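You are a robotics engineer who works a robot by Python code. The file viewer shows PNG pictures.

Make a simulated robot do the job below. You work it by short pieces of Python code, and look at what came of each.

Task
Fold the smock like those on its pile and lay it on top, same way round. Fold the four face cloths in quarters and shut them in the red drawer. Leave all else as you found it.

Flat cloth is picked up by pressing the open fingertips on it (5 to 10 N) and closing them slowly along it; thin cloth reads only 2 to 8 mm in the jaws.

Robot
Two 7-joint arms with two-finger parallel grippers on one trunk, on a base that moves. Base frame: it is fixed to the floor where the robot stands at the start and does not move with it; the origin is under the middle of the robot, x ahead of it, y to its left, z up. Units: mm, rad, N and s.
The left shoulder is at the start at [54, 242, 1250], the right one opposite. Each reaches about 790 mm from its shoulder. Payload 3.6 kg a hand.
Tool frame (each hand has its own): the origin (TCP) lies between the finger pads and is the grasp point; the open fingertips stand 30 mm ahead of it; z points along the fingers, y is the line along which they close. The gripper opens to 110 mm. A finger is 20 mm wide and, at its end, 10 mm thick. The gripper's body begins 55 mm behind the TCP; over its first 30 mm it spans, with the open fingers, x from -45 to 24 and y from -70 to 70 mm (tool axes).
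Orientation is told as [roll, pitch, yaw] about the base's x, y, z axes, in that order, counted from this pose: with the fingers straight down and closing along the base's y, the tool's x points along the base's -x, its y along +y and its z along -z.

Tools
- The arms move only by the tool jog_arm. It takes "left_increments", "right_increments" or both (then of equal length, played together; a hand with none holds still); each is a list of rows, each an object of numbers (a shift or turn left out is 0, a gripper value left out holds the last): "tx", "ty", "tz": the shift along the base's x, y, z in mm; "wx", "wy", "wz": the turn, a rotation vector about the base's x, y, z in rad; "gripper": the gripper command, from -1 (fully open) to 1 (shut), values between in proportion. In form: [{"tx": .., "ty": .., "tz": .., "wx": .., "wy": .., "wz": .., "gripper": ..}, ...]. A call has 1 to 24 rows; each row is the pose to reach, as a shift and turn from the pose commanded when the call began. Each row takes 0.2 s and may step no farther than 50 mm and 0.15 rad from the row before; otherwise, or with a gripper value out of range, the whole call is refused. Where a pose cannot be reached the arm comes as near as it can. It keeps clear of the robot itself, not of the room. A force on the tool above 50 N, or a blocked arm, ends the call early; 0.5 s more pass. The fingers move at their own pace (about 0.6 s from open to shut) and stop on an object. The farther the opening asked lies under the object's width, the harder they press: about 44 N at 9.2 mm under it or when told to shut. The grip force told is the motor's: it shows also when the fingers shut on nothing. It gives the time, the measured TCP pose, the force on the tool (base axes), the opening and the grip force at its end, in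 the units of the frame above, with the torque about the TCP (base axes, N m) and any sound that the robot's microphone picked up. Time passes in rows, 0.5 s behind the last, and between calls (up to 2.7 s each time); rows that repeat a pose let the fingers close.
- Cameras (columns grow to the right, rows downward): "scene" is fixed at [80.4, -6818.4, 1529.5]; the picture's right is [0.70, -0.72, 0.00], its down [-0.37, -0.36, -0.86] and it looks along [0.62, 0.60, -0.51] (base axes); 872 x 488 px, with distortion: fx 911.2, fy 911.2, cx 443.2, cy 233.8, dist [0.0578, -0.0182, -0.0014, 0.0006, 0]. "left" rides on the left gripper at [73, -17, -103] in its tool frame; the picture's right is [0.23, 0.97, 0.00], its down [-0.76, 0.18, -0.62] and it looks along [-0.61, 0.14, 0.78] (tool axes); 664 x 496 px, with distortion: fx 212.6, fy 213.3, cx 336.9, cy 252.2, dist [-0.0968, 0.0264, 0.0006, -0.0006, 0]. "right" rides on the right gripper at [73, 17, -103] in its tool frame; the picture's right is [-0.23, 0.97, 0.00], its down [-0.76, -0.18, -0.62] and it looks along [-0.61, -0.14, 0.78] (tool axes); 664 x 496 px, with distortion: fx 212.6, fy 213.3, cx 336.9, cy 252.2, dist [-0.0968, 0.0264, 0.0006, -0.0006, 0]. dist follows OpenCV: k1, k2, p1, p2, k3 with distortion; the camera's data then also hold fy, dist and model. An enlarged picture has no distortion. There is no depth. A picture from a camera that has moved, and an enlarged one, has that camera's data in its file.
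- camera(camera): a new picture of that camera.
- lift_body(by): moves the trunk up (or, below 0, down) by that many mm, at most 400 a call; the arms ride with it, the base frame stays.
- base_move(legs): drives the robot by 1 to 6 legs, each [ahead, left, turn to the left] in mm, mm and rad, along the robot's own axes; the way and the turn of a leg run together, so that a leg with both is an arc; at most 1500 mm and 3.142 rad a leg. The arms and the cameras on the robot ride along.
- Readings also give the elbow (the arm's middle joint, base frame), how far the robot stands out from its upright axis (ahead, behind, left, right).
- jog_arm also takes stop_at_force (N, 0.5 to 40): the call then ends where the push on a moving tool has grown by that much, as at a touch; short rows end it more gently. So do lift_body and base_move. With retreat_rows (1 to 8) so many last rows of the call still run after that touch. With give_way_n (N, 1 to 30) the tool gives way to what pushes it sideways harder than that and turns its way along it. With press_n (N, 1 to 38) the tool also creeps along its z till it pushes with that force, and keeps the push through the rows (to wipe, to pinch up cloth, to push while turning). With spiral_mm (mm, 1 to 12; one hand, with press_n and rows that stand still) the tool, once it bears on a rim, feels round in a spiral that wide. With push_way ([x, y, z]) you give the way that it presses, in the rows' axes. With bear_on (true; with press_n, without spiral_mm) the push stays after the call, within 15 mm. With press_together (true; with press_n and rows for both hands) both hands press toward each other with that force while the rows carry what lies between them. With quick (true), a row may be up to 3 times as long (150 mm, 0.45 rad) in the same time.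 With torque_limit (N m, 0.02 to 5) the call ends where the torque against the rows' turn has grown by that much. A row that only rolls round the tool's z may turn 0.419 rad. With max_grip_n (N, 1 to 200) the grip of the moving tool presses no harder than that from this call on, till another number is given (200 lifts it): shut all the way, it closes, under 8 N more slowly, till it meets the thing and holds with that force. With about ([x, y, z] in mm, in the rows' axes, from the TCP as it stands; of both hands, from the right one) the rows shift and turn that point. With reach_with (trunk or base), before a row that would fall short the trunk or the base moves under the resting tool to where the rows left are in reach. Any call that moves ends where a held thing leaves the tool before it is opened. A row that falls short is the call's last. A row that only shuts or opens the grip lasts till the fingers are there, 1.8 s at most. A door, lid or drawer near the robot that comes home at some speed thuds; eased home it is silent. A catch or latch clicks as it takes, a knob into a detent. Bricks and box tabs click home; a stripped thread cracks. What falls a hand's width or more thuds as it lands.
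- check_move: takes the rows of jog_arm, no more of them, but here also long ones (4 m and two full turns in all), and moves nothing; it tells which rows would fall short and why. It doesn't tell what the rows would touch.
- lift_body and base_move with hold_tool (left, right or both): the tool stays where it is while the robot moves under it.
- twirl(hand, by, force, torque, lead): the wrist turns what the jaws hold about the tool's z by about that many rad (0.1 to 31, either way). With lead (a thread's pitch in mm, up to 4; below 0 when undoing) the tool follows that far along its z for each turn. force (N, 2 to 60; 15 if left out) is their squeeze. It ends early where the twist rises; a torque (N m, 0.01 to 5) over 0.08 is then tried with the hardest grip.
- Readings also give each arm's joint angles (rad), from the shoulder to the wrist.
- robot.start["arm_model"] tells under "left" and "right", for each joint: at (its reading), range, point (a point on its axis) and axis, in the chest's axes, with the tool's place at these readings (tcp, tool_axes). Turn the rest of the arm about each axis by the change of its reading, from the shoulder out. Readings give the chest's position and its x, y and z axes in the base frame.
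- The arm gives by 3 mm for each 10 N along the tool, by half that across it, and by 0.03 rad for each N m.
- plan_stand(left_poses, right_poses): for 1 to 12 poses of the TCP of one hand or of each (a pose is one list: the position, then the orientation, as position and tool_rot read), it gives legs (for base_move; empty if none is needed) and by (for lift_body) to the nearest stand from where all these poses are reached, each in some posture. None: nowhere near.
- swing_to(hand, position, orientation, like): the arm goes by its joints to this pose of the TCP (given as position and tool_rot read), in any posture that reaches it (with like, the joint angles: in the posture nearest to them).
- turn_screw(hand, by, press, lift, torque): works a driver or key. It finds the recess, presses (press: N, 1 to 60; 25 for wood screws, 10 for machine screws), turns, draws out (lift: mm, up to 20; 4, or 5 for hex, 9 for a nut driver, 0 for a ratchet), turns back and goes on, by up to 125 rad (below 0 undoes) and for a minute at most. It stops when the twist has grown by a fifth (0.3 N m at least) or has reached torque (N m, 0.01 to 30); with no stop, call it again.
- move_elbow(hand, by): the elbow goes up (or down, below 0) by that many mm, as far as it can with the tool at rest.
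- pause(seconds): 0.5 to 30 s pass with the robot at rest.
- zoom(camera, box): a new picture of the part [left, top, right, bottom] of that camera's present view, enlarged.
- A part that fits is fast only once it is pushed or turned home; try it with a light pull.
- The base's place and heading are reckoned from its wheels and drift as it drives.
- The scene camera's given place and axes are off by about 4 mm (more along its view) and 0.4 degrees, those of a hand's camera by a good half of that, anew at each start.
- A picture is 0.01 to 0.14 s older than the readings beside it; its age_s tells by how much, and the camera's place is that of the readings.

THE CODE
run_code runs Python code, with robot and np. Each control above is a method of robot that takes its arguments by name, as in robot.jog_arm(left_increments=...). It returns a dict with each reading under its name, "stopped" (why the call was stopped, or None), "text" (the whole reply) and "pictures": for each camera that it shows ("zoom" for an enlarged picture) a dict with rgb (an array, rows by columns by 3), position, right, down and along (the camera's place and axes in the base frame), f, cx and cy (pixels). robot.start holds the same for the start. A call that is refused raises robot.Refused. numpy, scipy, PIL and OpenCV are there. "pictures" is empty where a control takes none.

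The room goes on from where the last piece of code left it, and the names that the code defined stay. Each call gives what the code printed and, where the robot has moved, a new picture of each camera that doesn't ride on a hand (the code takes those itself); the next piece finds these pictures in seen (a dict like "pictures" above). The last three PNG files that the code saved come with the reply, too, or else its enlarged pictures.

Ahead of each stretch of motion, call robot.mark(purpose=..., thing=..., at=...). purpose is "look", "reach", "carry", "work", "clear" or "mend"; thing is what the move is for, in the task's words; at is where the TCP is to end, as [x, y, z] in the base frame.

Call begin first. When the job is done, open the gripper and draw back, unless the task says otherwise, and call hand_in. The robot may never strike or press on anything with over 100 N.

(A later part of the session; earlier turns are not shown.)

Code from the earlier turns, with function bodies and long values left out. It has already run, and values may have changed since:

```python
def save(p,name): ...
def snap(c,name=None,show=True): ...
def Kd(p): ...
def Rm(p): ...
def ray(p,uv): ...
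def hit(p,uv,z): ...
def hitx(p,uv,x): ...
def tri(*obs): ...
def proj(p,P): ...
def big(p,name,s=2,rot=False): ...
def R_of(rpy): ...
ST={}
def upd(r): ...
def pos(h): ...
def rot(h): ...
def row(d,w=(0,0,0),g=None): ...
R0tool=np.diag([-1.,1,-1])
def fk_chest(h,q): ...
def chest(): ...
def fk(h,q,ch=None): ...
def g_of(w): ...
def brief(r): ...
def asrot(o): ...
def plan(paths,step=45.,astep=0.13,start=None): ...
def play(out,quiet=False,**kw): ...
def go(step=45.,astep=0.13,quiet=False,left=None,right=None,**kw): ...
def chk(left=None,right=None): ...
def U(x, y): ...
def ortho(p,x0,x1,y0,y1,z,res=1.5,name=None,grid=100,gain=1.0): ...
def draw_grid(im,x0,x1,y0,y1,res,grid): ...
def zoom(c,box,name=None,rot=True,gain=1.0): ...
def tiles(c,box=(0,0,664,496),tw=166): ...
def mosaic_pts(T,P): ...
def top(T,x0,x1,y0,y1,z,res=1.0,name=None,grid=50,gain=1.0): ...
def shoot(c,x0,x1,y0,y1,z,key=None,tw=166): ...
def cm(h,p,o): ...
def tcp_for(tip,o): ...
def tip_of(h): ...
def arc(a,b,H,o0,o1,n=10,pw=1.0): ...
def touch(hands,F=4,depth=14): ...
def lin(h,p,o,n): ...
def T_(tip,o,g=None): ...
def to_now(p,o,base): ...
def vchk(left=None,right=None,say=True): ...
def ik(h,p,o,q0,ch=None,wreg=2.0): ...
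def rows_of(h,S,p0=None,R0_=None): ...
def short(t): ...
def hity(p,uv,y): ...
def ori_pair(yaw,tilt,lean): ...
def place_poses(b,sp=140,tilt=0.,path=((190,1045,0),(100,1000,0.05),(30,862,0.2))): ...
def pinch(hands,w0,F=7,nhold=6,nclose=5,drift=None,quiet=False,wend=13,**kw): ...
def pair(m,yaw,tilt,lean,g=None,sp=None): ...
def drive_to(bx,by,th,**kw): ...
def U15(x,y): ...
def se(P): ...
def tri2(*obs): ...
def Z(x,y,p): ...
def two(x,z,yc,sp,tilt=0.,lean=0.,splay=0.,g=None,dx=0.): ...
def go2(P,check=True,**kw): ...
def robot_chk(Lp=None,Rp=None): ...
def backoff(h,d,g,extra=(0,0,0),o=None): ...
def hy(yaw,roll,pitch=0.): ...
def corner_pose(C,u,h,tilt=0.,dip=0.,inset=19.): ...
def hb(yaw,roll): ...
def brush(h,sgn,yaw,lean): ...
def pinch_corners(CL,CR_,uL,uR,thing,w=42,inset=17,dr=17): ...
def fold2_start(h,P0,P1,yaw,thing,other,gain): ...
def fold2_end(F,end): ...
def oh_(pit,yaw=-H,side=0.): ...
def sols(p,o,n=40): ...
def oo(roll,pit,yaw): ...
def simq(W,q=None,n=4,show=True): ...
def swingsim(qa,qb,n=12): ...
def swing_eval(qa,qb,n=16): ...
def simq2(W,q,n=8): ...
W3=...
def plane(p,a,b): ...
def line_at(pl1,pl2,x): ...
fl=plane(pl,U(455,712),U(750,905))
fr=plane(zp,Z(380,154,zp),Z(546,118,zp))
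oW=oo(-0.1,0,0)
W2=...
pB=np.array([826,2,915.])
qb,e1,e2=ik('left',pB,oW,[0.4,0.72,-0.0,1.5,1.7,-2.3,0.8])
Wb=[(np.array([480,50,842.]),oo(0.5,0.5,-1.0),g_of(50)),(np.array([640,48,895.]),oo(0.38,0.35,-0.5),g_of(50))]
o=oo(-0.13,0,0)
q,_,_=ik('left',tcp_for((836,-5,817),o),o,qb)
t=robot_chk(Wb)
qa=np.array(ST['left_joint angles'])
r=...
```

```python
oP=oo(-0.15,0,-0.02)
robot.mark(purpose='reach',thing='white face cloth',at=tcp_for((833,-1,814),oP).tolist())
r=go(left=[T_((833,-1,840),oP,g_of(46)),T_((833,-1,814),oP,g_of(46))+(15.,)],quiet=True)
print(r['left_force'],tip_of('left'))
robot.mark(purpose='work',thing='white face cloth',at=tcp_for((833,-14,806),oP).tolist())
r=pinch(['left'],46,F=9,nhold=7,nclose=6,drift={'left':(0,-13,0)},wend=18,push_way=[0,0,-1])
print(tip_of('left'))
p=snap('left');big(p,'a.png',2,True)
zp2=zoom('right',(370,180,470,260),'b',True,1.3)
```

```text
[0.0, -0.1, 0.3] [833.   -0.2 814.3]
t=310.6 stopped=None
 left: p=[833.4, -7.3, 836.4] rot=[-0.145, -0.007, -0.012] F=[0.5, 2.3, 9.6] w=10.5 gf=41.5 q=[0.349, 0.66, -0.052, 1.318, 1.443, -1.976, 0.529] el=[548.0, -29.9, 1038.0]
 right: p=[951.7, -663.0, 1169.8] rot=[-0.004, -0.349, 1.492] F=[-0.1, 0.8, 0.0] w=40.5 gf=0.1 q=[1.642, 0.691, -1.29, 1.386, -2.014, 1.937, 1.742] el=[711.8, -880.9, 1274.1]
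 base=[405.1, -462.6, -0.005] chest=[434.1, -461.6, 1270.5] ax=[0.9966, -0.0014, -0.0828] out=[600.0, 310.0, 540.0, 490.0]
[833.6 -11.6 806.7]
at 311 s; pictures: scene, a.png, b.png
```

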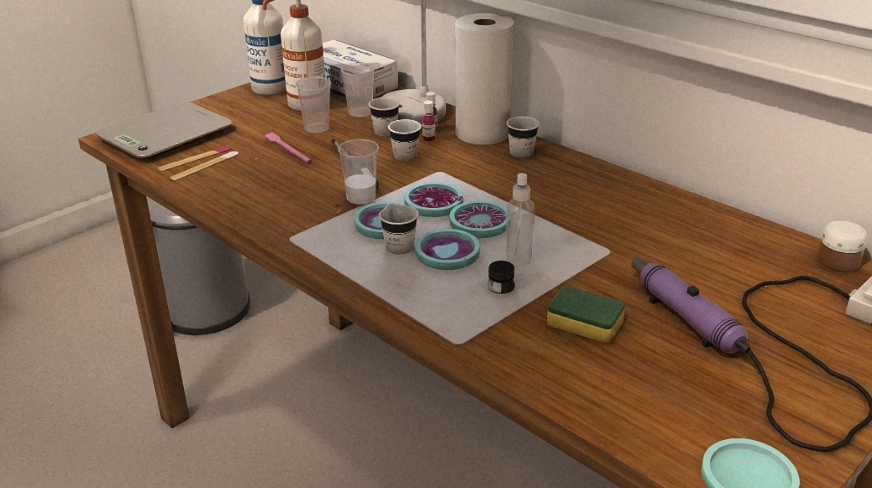

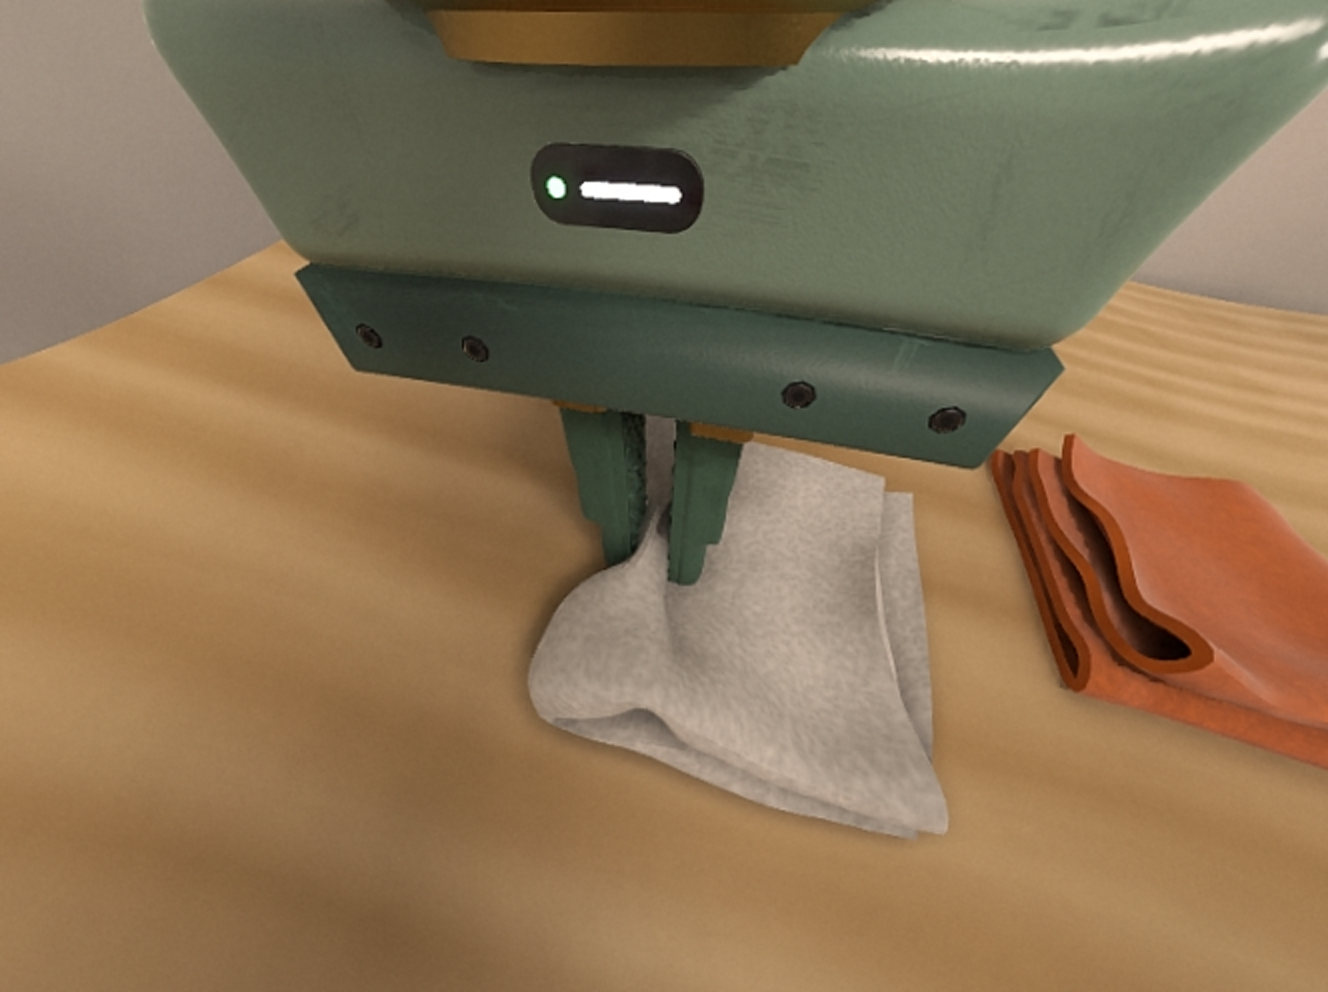

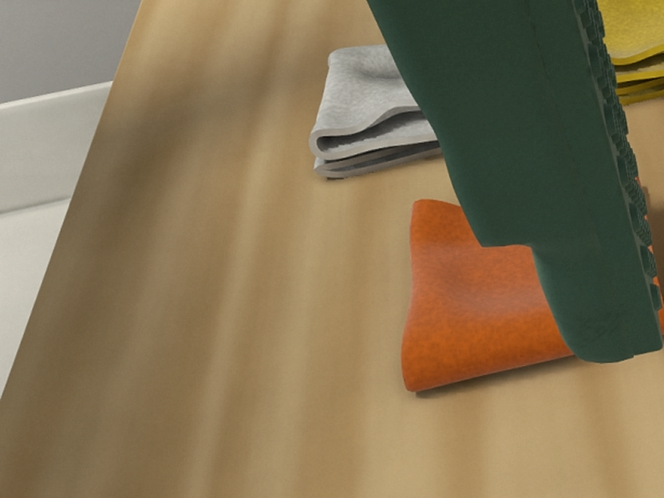

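```python
Wc=[T_((832,-22,835),oo(-0.15,0,-0.02)),T_((826,-45,890),oo(-0.15,0,-0.02)),T_((790,-55,928),oo(-0.17,0,-0.01)),T_((690,-55,928),oo(-0.2,0,0))]
Wd=[T_((570,-65,915),oo(-0.25,0,0)),T_((480,-110,850),oo(-0.25,0,0)),T_((425,-152,800),oo(-0.25,0,0))]
We=[T_((420,-150,772),oo(-0.27,0,0)),T_((420,-115,725),oo(-0.4,0,0)),T_((420,-62,678),oo(-0.55,0,0))]
t=robot_chk(Wc+Wd+We);print(t)
_=simq(Wc+Wd+We,n=6)
```

```text
every row is in reach
[832. -18. 865.] [ 0.3  0.7 -0.1  1.4  1.5 -2.1  0.7] [ 544.  -22. 1044.] 0.0 0.0
[826. -41. 920.] [ 0.3  0.8 -0.1  1.6  1.8 -2.2  0.9] [ 540.   -0. 1063.] 0.0 0.0
[790. -50. 958.] [ 0.2  0.9 -0.1  1.8  1.9 -2.2  1.1] [ 510.   30. 1089.] 0.0 0.0
[690. -49. 957.] [-0.3  0.9  0.4  2.1  2.  -2.2  1.1] [ 409.   33. 1090.] 0.0 0.0
[570. -58. 944.] [-0.7  0.6  0.8  2.4  2.  -2.3  0.9] [ 286.  -37. 1078.] 0.0 0.0
[ 480. -103.  879.] [-0.8  0.   0.8  2.4  1.6 -2.2  0.4] [ 227. -195. 1055.] 0.0 0.0
[ 425. -145.  829.] [-0.8 -0.3  0.7  2.4  1.3 -2.  -0.1] [ 223. -296. 1072.] 0.0 0.0
[ 420. -142.  801.] [-0.8 -0.3  0.7  2.2  1.2 -1.9 -0.2] [ 229. -294. 1063.] 0.0 0.0
[ 420. -103.  753.] [-0.7 -0.1  0.8  1.9  1.4 -1.9 -0.2] [ 247. -235. 1034.] 0.0 0.0
[420. -46. 704.] [-0.6  0.1  0.8  1.4  1.5 -1.9 -0.4] [ 289. -162. 1009.] 0.0 0.0
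at 311 s; pictures: scene
```

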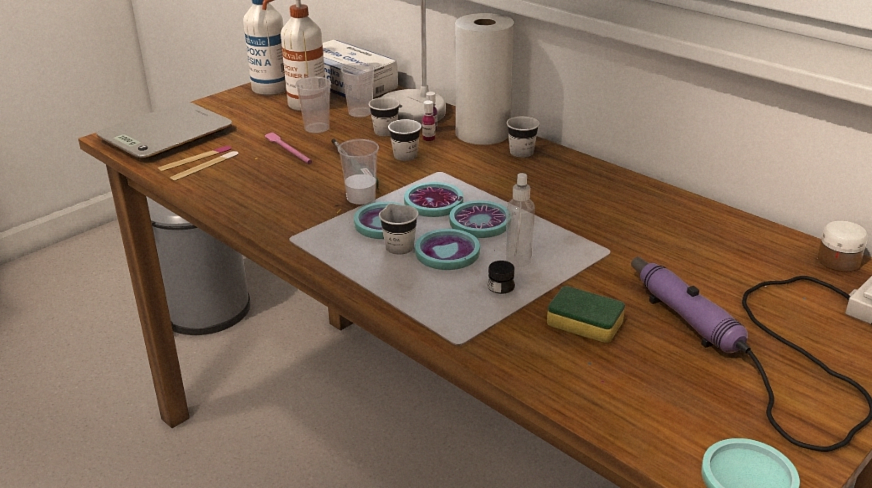

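```python
robot.mark(purpose='carry',thing='white face cloth',at=Wc[-1][0].tolist())
r=go(left=Wc,step=30)
p=snap('left');big(p,'a.png',2,True)
pr=snap('right');uv=proj(pr,tip_of('left')-[0,0,45]);print(uv)
zh=zoom('right',(uv[0]-44,uv[1]-33,uv[0]+44,uv[1]+33),'b',True,1.3)
```

```text
t=313.6 stopped=None
 left: p=[689.0, -50.4, 953.4] rot=[-0.201, 0.005, -0.003] F=[0.2, -0.1, 0.0] w=10.2 gf=40.3 q=[-0.319, 0.911, 0.375, 2.143, 1.96, -2.175, 1.047] el=[408.0, 33.0, 1090.9]
 right: p=[952.5, -662.6, 1169.7] rot=[-0.004, -0.349, 1.492] F=[-0.4, 0.5, 0.0] w=40.5 gf=0.0 q=[1.641, 0.691, -1.29, 1.386, -2.014, 1.934, 1.742] el=[712.1, -881.1, 1275.0]
 base=[405.1, -462.6, -0.005] chest=[434.8, -461.6, 1271.2] ax=[0.9966, -0.0013, -0.0829] out=[600.0, 310.0, 570.0, 490.0]
[452.7 249.3]
at 314 s; pictures: scene, a.png, b.png
```

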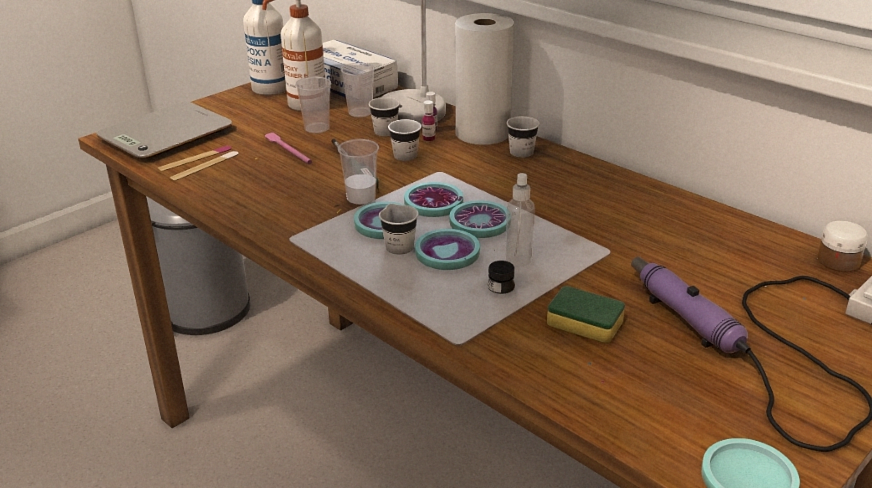

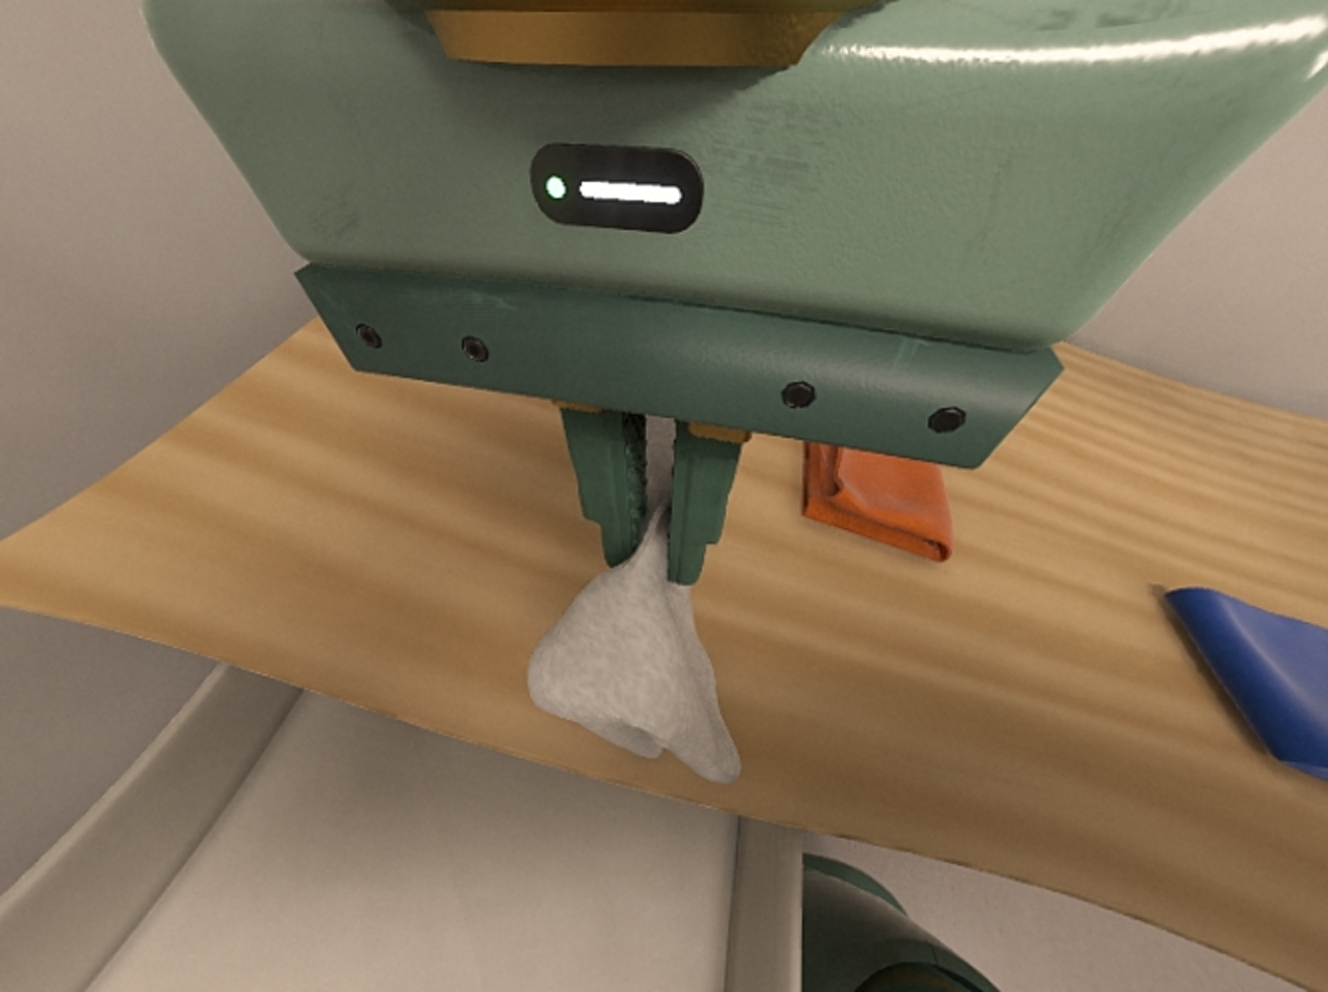

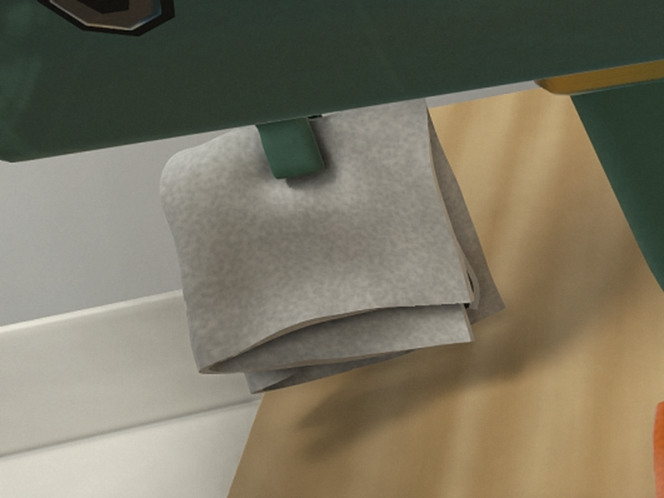

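```python
print(tip_of('left'))
for uv,y in [((298,178),-66),((200,372),-85),((470,302),-80),((470,341),-60),((252,392),-45),((503,308),-40)]:
    print(uv,hity(zh,Z(*uv,zh),y).round(0))
for z in (655,665): print(z,[hit(p,U(*uv),z).round(0) for uv in[(302,692),(85,990),(738,818),(727,990)]])
print([hit(p,U(*uv),752).round(0) for uv in[(228,665),(0,900),(802,832),(801,990)]])
print([hit(p,U(*uv),801).round(0) for uv in[(228,665),(802,832),(1200,950)]])
f2=plane(p,U(302,692),U(85,990));print(line_at(f2,fr,550),line_at(f2,fl,550))
```

```text
[688.8 -56.4 924. ]
(298, 178) [689. -66. 923.]
(200, 372) [619. -85. 841.]
(470, 302) [743. -80. 845.]
(470, 341) [731. -60. 810.]
(252, 392) [619. -45. 799.]
(503, 308) [747. -40. 814.]
655 [array([616., 168., 655.]), array([469., 167., 655.]), array([ 622., -199.,  655.]), array([ 522., -203.,  655.])]
665 [array([616., 163., 665.]), array([473., 162., 665.]), array([ 621., -195.,  665.]), array([ 524., -199.,  665.])]
[array([617., 167., 752.]), array([522., 170., 752.]), array([ 621., -205.,  752.]), array([ 552., -206.,  752.])]
[array([616., 133., 801.]), array([ 620., -179.,  801.]), array([ 622., -400.,  801.])]
[550.  162.7 664.5] [550.  153.6 681.5]
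at 314 s; pictures: none, as the robot has not moved
```

```python
Wd=[T_((575,-70,922),oo(-0.22,0,0)),T_((490,-110,890),oo(-0.22,0,0)),T_((430,-140,842),oo(-0.2,0,0)),T_((421,-168,798),oo(-0.18,0,0))+(25.,)]
We=[T_((420,-160,780),oo(-0.22,0,0))+(20.,),T_((420,-128,757),oo(-0.3,0,0))+(20.,),T_((420,-92,728),oo(-0.42,0,0))+(20.,),T_((420,-50,684),oo(-0.57,0,0))+(18.,)]
t=robot_chk(Wd+We);print(t)
if 'fall short' not in t:
    robot.mark(purpose='carry',thing='white face cloth',at=We[-1][0].tolist())
    r=go(left=Wd+We,step=36)
    print(tip_of('left'))
    p=snap('left');big(p,'a.png',2,True)
    zh=zoom('right',(450,140,570,230),'b',True,1.3)
```

```text
left hand would fall short: row 2, 3 (row 2: joint 4 at its end (1 is at the shoulder); short by 45.0 mm and 0.0 rad; another posture of the arm reaches the last pose; with reach_with the robot looks for a place from which the rows are in reach)
at 314 s; pictures: scene
```

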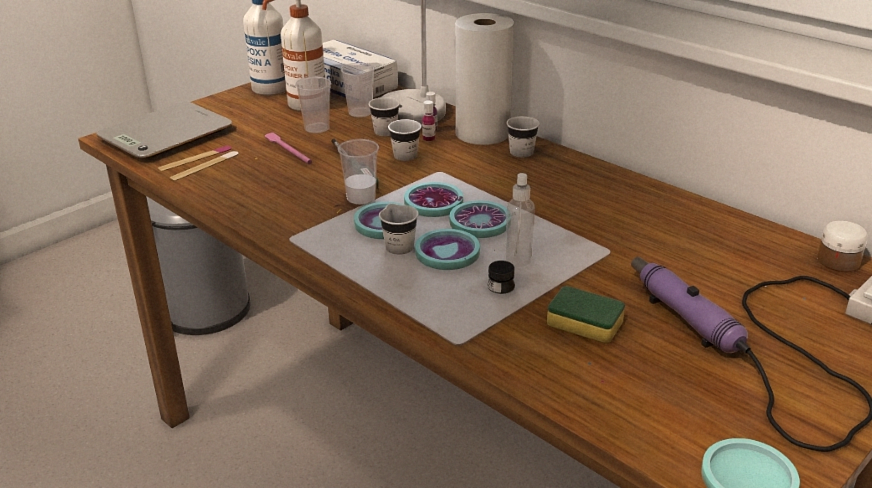

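```python
Wd=[T_((565,-52,922),oo(-0.25,0,0)),T_((515,-68,868),oo(-0.27,0,0)),T_((455,-115,820),oo(-0.25,0,0)),T_((422,-166,795),oo(-0.22,0,0))+(25.,)]
We=[T_((420,-160,779),oo(-0.24,0,0))+(20.,),T_((420,-128,757),oo(-0.31,0,0))+(20.,),T_((420,-92,728),oo(-0.42,0,0))+(20.,),T_((420,-50,684),oo(-0.57,0,0))+(18.,)]
t=robot_chk(Wd+We);print(t)
if 'fall short' not in t:
    robot.mark(purpose='carry',thing='white face cloth',at=We[-1][0].tolist())
    r=go(left=Wd+We,step=36)
    print(tip_of('left'))
    p=snap('left');big(p,'a.png',2,True)
    zh=zoom('right',(450,140,570,230),'b',True,1.3)
```

```text
every row is in reach
t=319.8 stopped=None
 left: p=[419.4, -34.4, 710.3] rot=[-0.559, -0.002, 0.004] F=[-0.3, -0.6, 0.1] w=9.9 gf=38.5 q=[-0.644, 0.246, 0.698, 1.429, 1.641, -1.812, -0.382] el=[273.0, -125.0, 1032.0]
 right: p=[952.0, -663.1, 1169.9] rot=[-0.004, -0.349, 1.492] F=[-0.3, 0.8, 0.4] w=40.5 gf=0.0 q=[1.642, 0.691, -1.29, 1.386, -2.014, 1.936, 1.742] el=[712.1, -881.0, 1273.9]
 base=[405.1, -462.7, -0.005] chest=[434.4, -462.0, 1270.7] ax=[0.9966, -0.0014, -0.0827] out=[600.0, 310.0, 590.0, 490.0]
[419.5 -50.3 684.9]
at 320 s; pictures: scene, a.png, b.png
```

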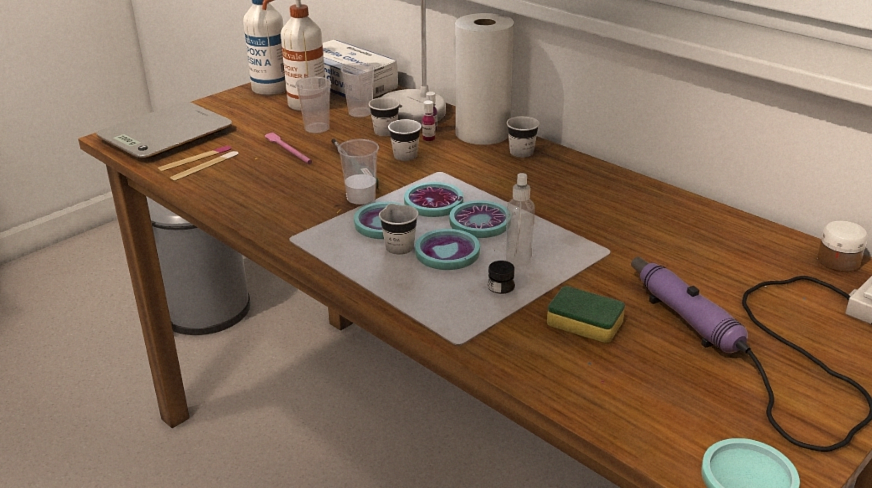

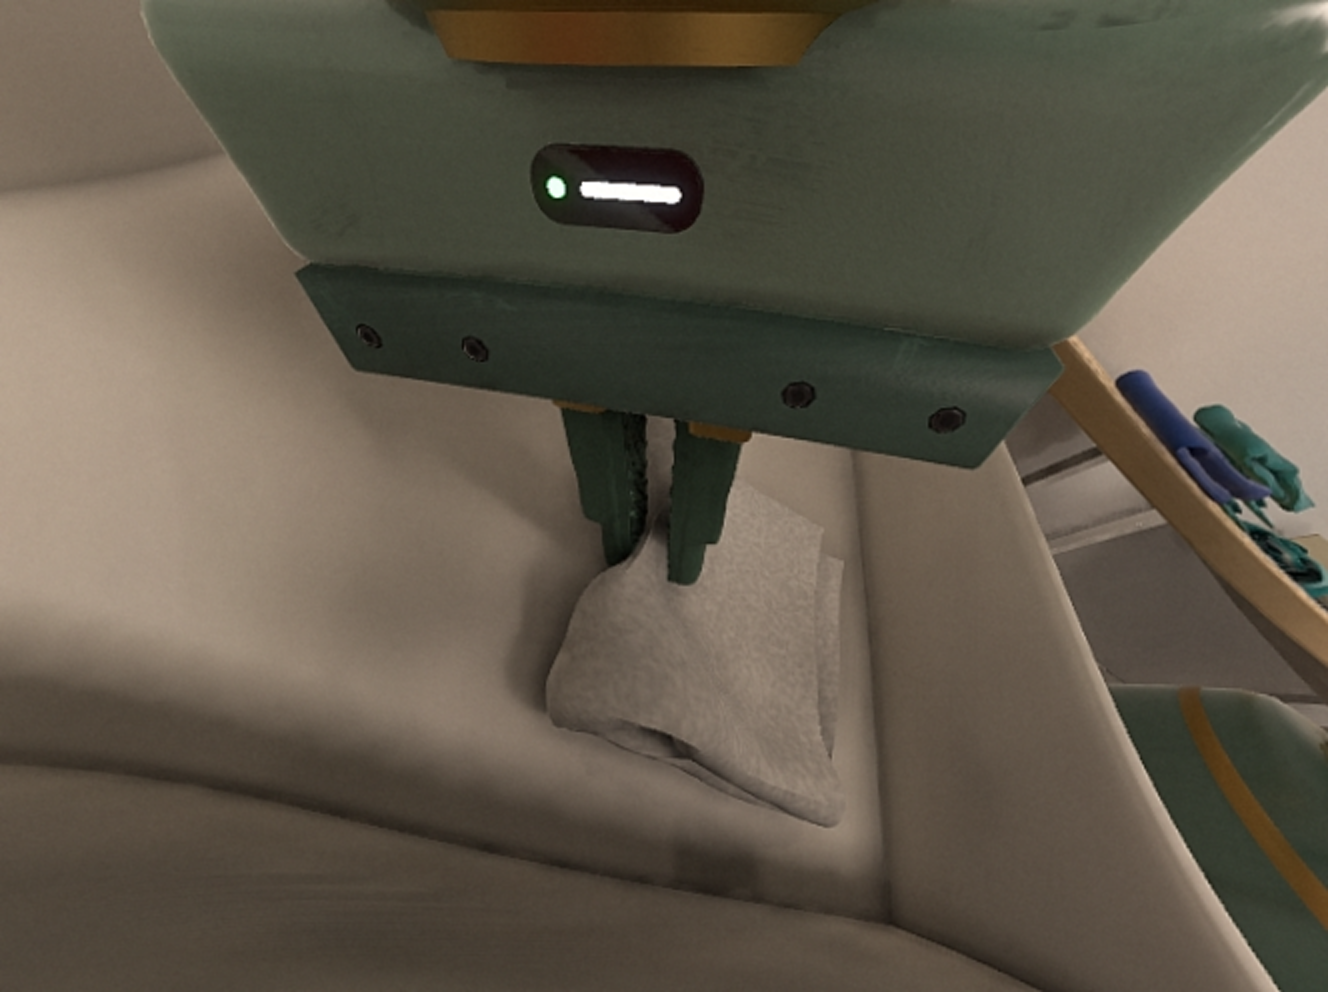

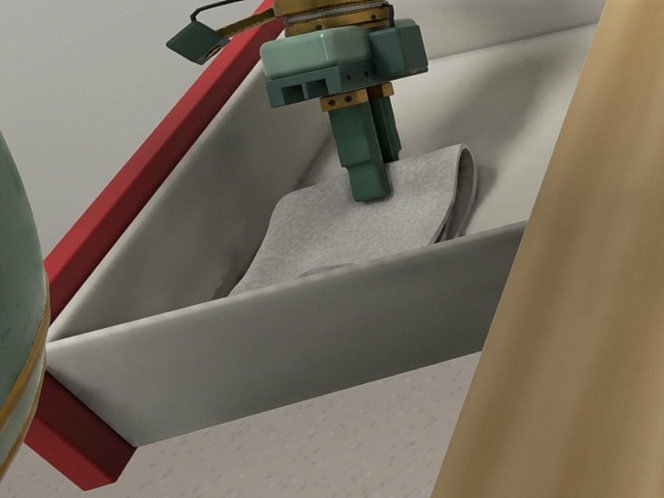

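```python
oE=oo(-0.57,0,0);zE=(oE.as_matrix()@R0tool)[:,2]
tp=np.array([420,-46,681.])
Wr=[T_(tp,oE,g_of(20)),T_(tp-zE*8+[0,4,0],oE,g_of(28)),T_(tp-zE*22+[0,8,0],oE,g_of(32)),T_(tp-zE*50+[0,10,0],oE,g_of(34))+(18.,)]
oY=oo(-0.15,0.45,0)
Wy=[T_((480,10,790),oo(-0.42,0.15,0),g_of(46)),T_((610,20,855),oo(-0.27,0.35,0),g_of(46)),T_((850,18,885),oo(-0.15,0.45,0),g_of(46)),T_((975,16,872),oY,g_of(46))]
t=robot_chk(Wr+Wy+[T_((993,16,806),oY)]);print(t)
if 'fall short' not in t:
    robot.mark(purpose='clear',thing='white face cloth',at=Wr[-1][0].tolist())
    r=go(left=Wr,quiet=True)
    pw=snap('left','white_in',False)
    robot.mark(purpose='reach',thing='yellow face cloth',at=Wy[-1][0].tolist())
    r=go(left=Wy)
    big(pw,'c.png',2,True)
    T=shoot('left',890,1090,-130,70,815,'yy');top(T,890,1090,-130,70,816,0.3,'b.png')
    big(T[0],'a.png',2,True)
```

```text
every row is in reach
t=325.4 stopped=None
 left: p=[962.7, 20.3, 898.6] rot=[-0.166, -0.442, 0.072] F=[0.4, -0.1, 0.0] w=45.9 gf=0.1 q=[0.59, 0.569, 0.066, 1.114, 1.189, -1.573, 0.19] el=[607.0, -50.0, 1055.1]
 right: p=[952.8, -662.6, 1169.4] rot=[-0.003, -0.348, 1.492] F=[0.1, 0.8, 0.5] w=40.5 gf=0.1 q=[1.641, 0.691, -1.29, 1.386, -2.014, 1.936, 1.742] el=[712.1, -881.0, 1273.9]
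 base=[405.1, -462.7, -0.005] chest=[435.2, -461.6, 1270.8] ax=[0.9965, -0.0012, -0.0833] out=[600.0, 310.0, 560.0, 490.0]
at 325 s; pictures: scene, c.png, b.png, a.png
```

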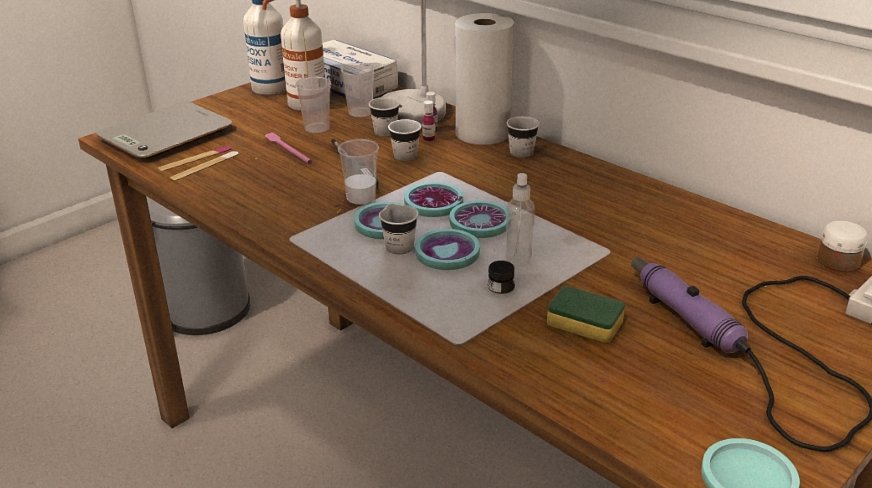

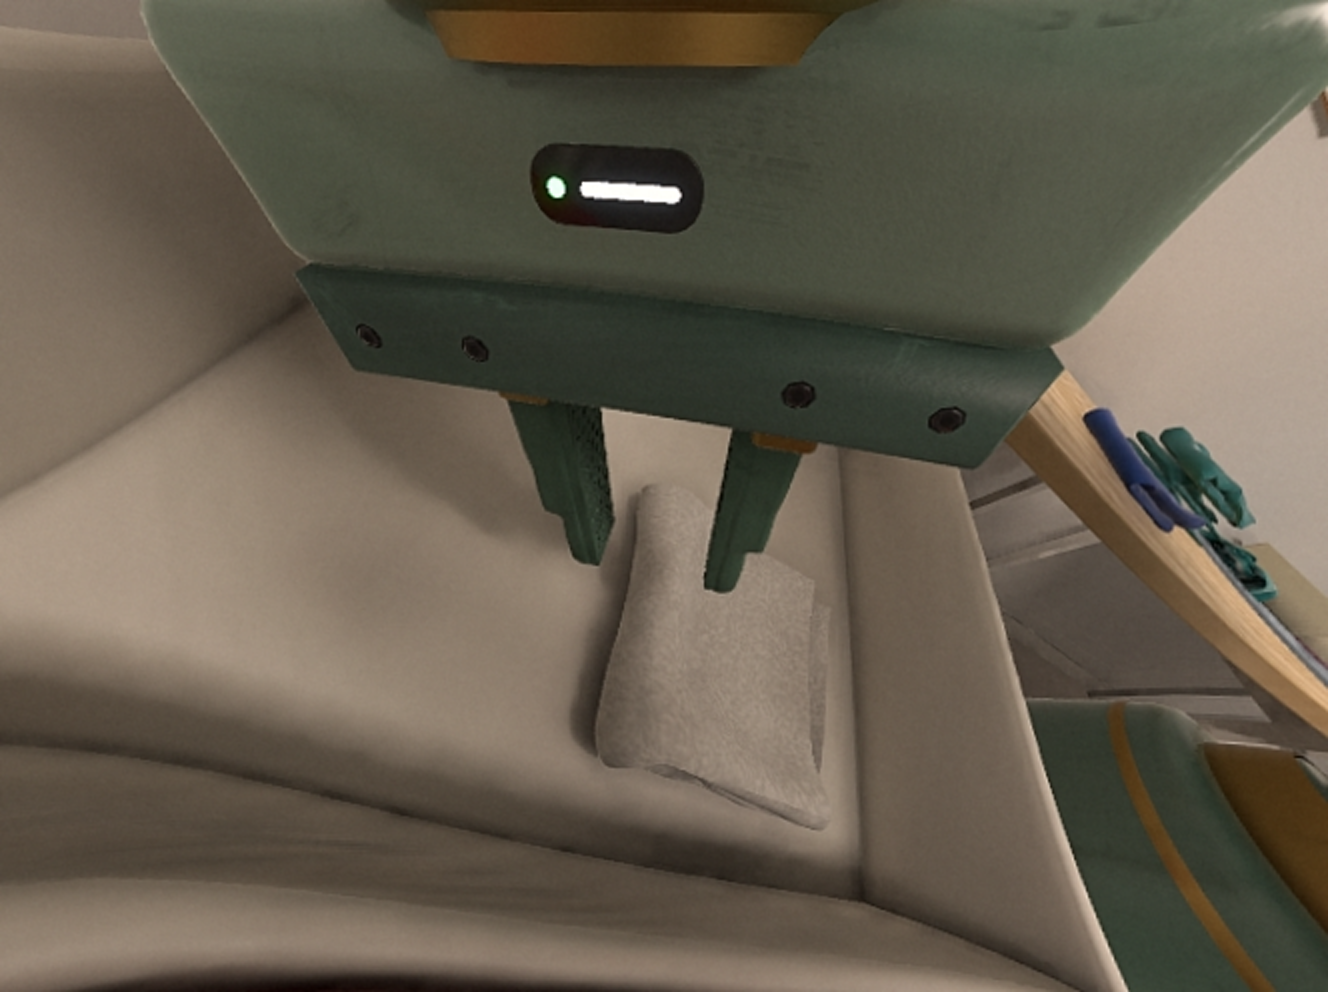

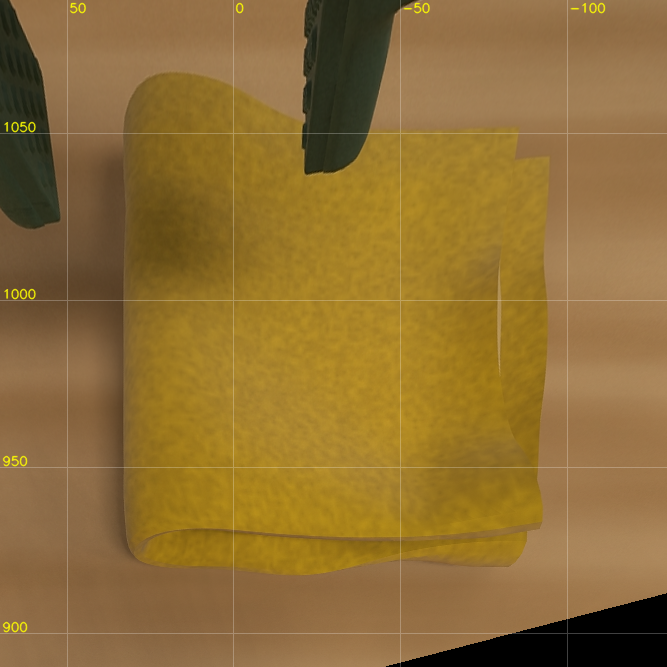

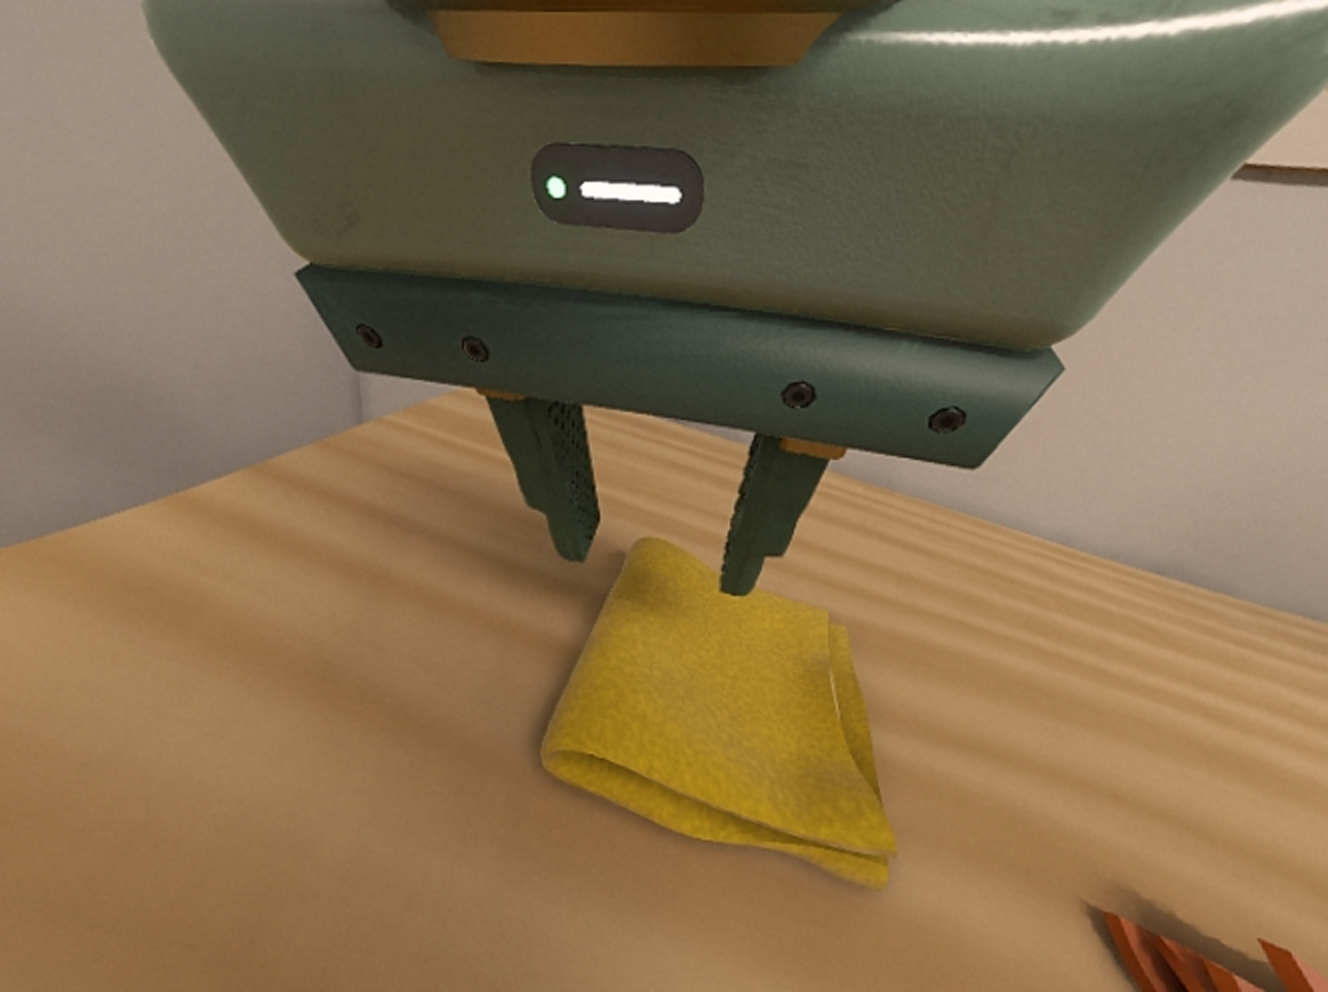

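```python
oY=oo(-0.15,0.39,0)
Wp=[T_((990,15,842),oY,g_of(46)),T_((994,15,818),oY,g_of(46))+(15.,)]
t=robot_chk(Wp+[T_((994,15,803),oY)]);print(t)
assert 'fall short' not in t
robot.mark(purpose='reach',thing='yellow face cloth',at=Wp[-1][0].tolist())
r=go(left=Wp,quiet=True)
print(r['left_force'],tip_of('left'))
robot.mark(purpose='work',thing='yellow face cloth',at=tcp_for((994,2,810),oY).tolist())
r=pinch(['left'],46,F=9,nhold=7,nclose=6,drift={'left':(0,-13,0)},wend=18,push_way=[0,0,-1])
print(tip_of('left'))
p=snap('left');big(p,'a.png',2,True)
top([pw],320,520,-220,30,680,0.4,'b.png',gain=1.4);
```

```text
every row is in reach
[-0.3, -0.2, 0.3] [993.6  13.9 818.1]
t=330.1 stopped=None
 left: p=[983.6, 6.7, 837.7] rot=[-0.164, -0.397, 0.066] F=[1.7, 3.0, 11.5] w=9.2 gf=44.3 q=[0.745, 0.489, -0.019, 0.728, 1.065, -1.339, -0.019] el=[647.1, -73.9, 1070.0]
 right: p=[951.7, -663.0, 1169.7] rot=[-0.004, -0.349, 1.492] F=[0.3, 0.8, 0.5] w=40.5 gf=0.0 q=[1.641, 0.691, -1.29, 1.386, -2.014, 1.936, 1.742] el=[712.1, -881.0, 1273.9]
 base=[405.2, -462.6, -0.005] chest=[433.9, -462.0, 1270.9] ax=[0.9966, -0.0015, -0.0824] out=[600.0, 310.0, 550.0, 490.0]
[995.3   2.6 810.4]
at 330 s; pictures: scene, a.png, b.png
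```

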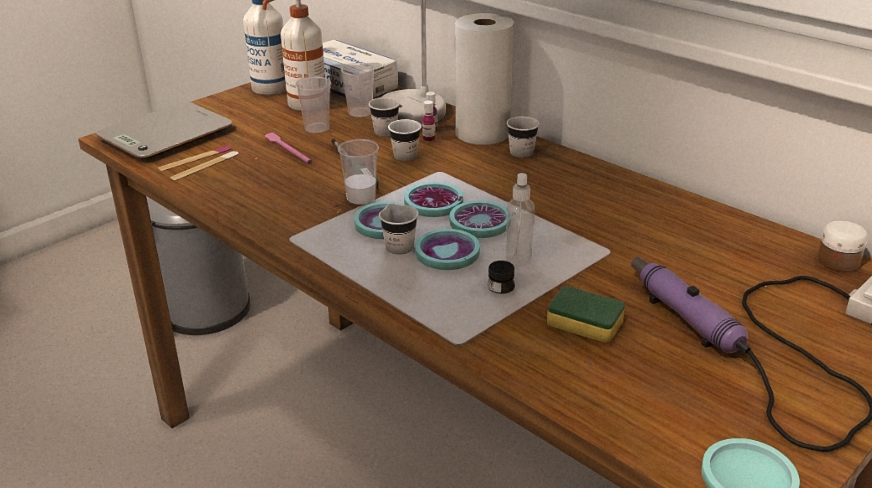

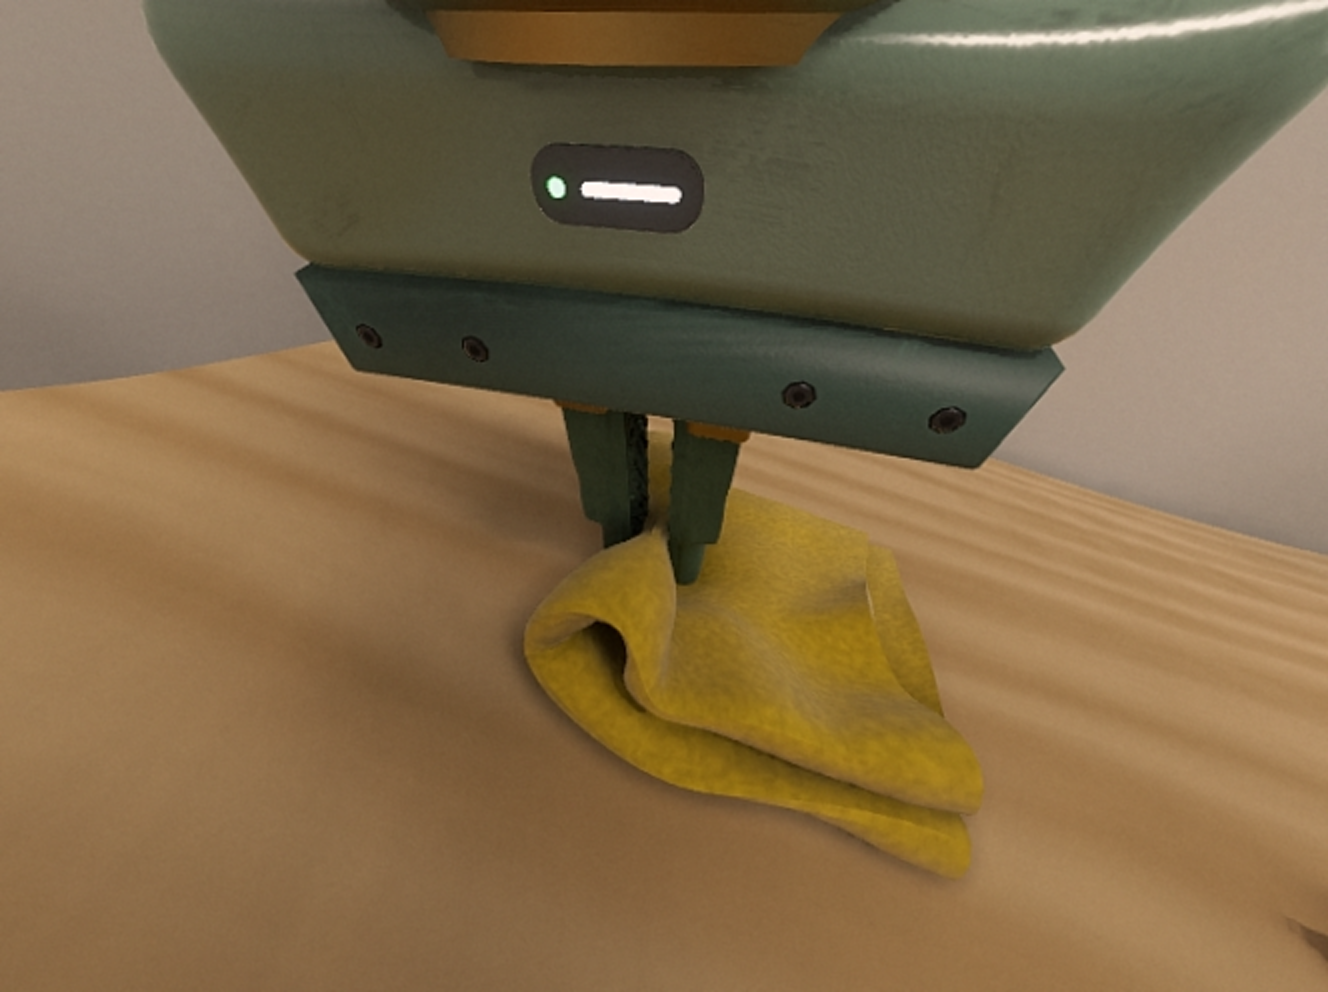

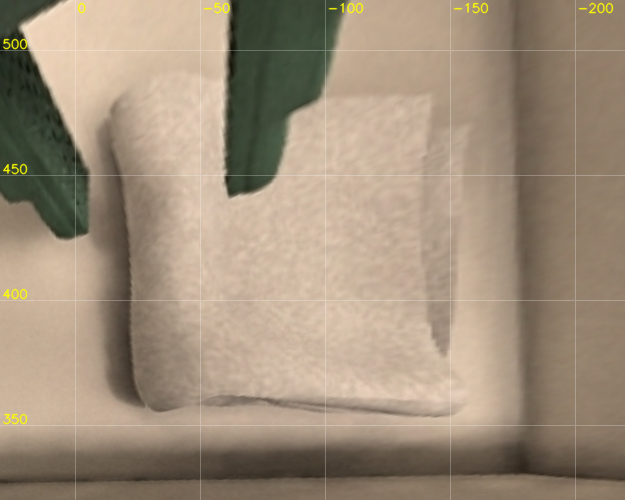

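```python
P_=0.39
Wc=[T_((993,-8,839),oo(-0.15,P_,0)),T_((985,-28,893),oo(-0.15,P_,0)),T_((945,-35,932),oo(-0.17,P_,0)),T_((690,-30,932),oo(-0.22,P_,0))+(40.,),T_((575,-30,926),oo(-0.26,P_,0))]
Wd=[T_((553,-45,895),oo(-0.27,P_,0)),T_((552,-110,828),oo(-0.25,P_,0)),T_((553,-166,798),oo(-0.22,P_,0))+(25.,)]
We=[T_((555,-160,782),oo(-0.24,P_,0))+(20.,),T_((559,-128,760),oo(-0.31,P_,0))+(20.,),T_((563,-92,731),oo(-0.42,P_,0))+(20.,),T_((567,-51,687),oo(-0.55,P_,0))+(18.,)]
t=robot_chk(Wc+Wd+We);print(t)
if 'fall short' not in t:
    robot.mark(purpose='carry',thing='yellow face cloth',at=We[-1][0].tolist())
    r=go(left=Wc,step=30)
    p=snap('left');big(p,'a.png',2,True)
    pr=snap('right');uv=proj(pr,tip_of('left')-[0,0,45]);print(uv,tip_of('left'))
    zh=zoom('right',(uv[0]-44,uv[1]-33,uv[0]+44,uv[1]+33),'b',True,1.3)
```

```text
every row is in reach
t=334.0 stopped=None
 left: p=[562.0, -24.3, 947.4] rot=[-0.279, -0.367, 0.105] F=[-0.2, 0.0, -0.1] w=8.8 gf=42.5 q=[-0.705, 0.218, 1.026, 2.349, 1.873, -2.019, 0.319] el=[253.0, -127.9, 1047.0]
 right: p=[952.2, -662.6, 1169.8] rot=[-0.004, -0.349, 1.492] F=[-0.1, 0.9, 0.4] w=40.5 gf=0.0 q=[1.644, 0.691, -1.29, 1.386, -2.014, 1.937, 1.742] el=[712.1, -881.0, 1273.9]
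 base=[405.1, -462.7, -0.005] chest=[434.8, -461.7, 1269.8] ax=[0.9965, -0.0015, -0.0836] out=[600.0, 310.0, 540.0, 490.0]
[484.1 245. ] [573.2 -31.4 920.5]
at 335 s; pictures: scene, a.png, b.png
```

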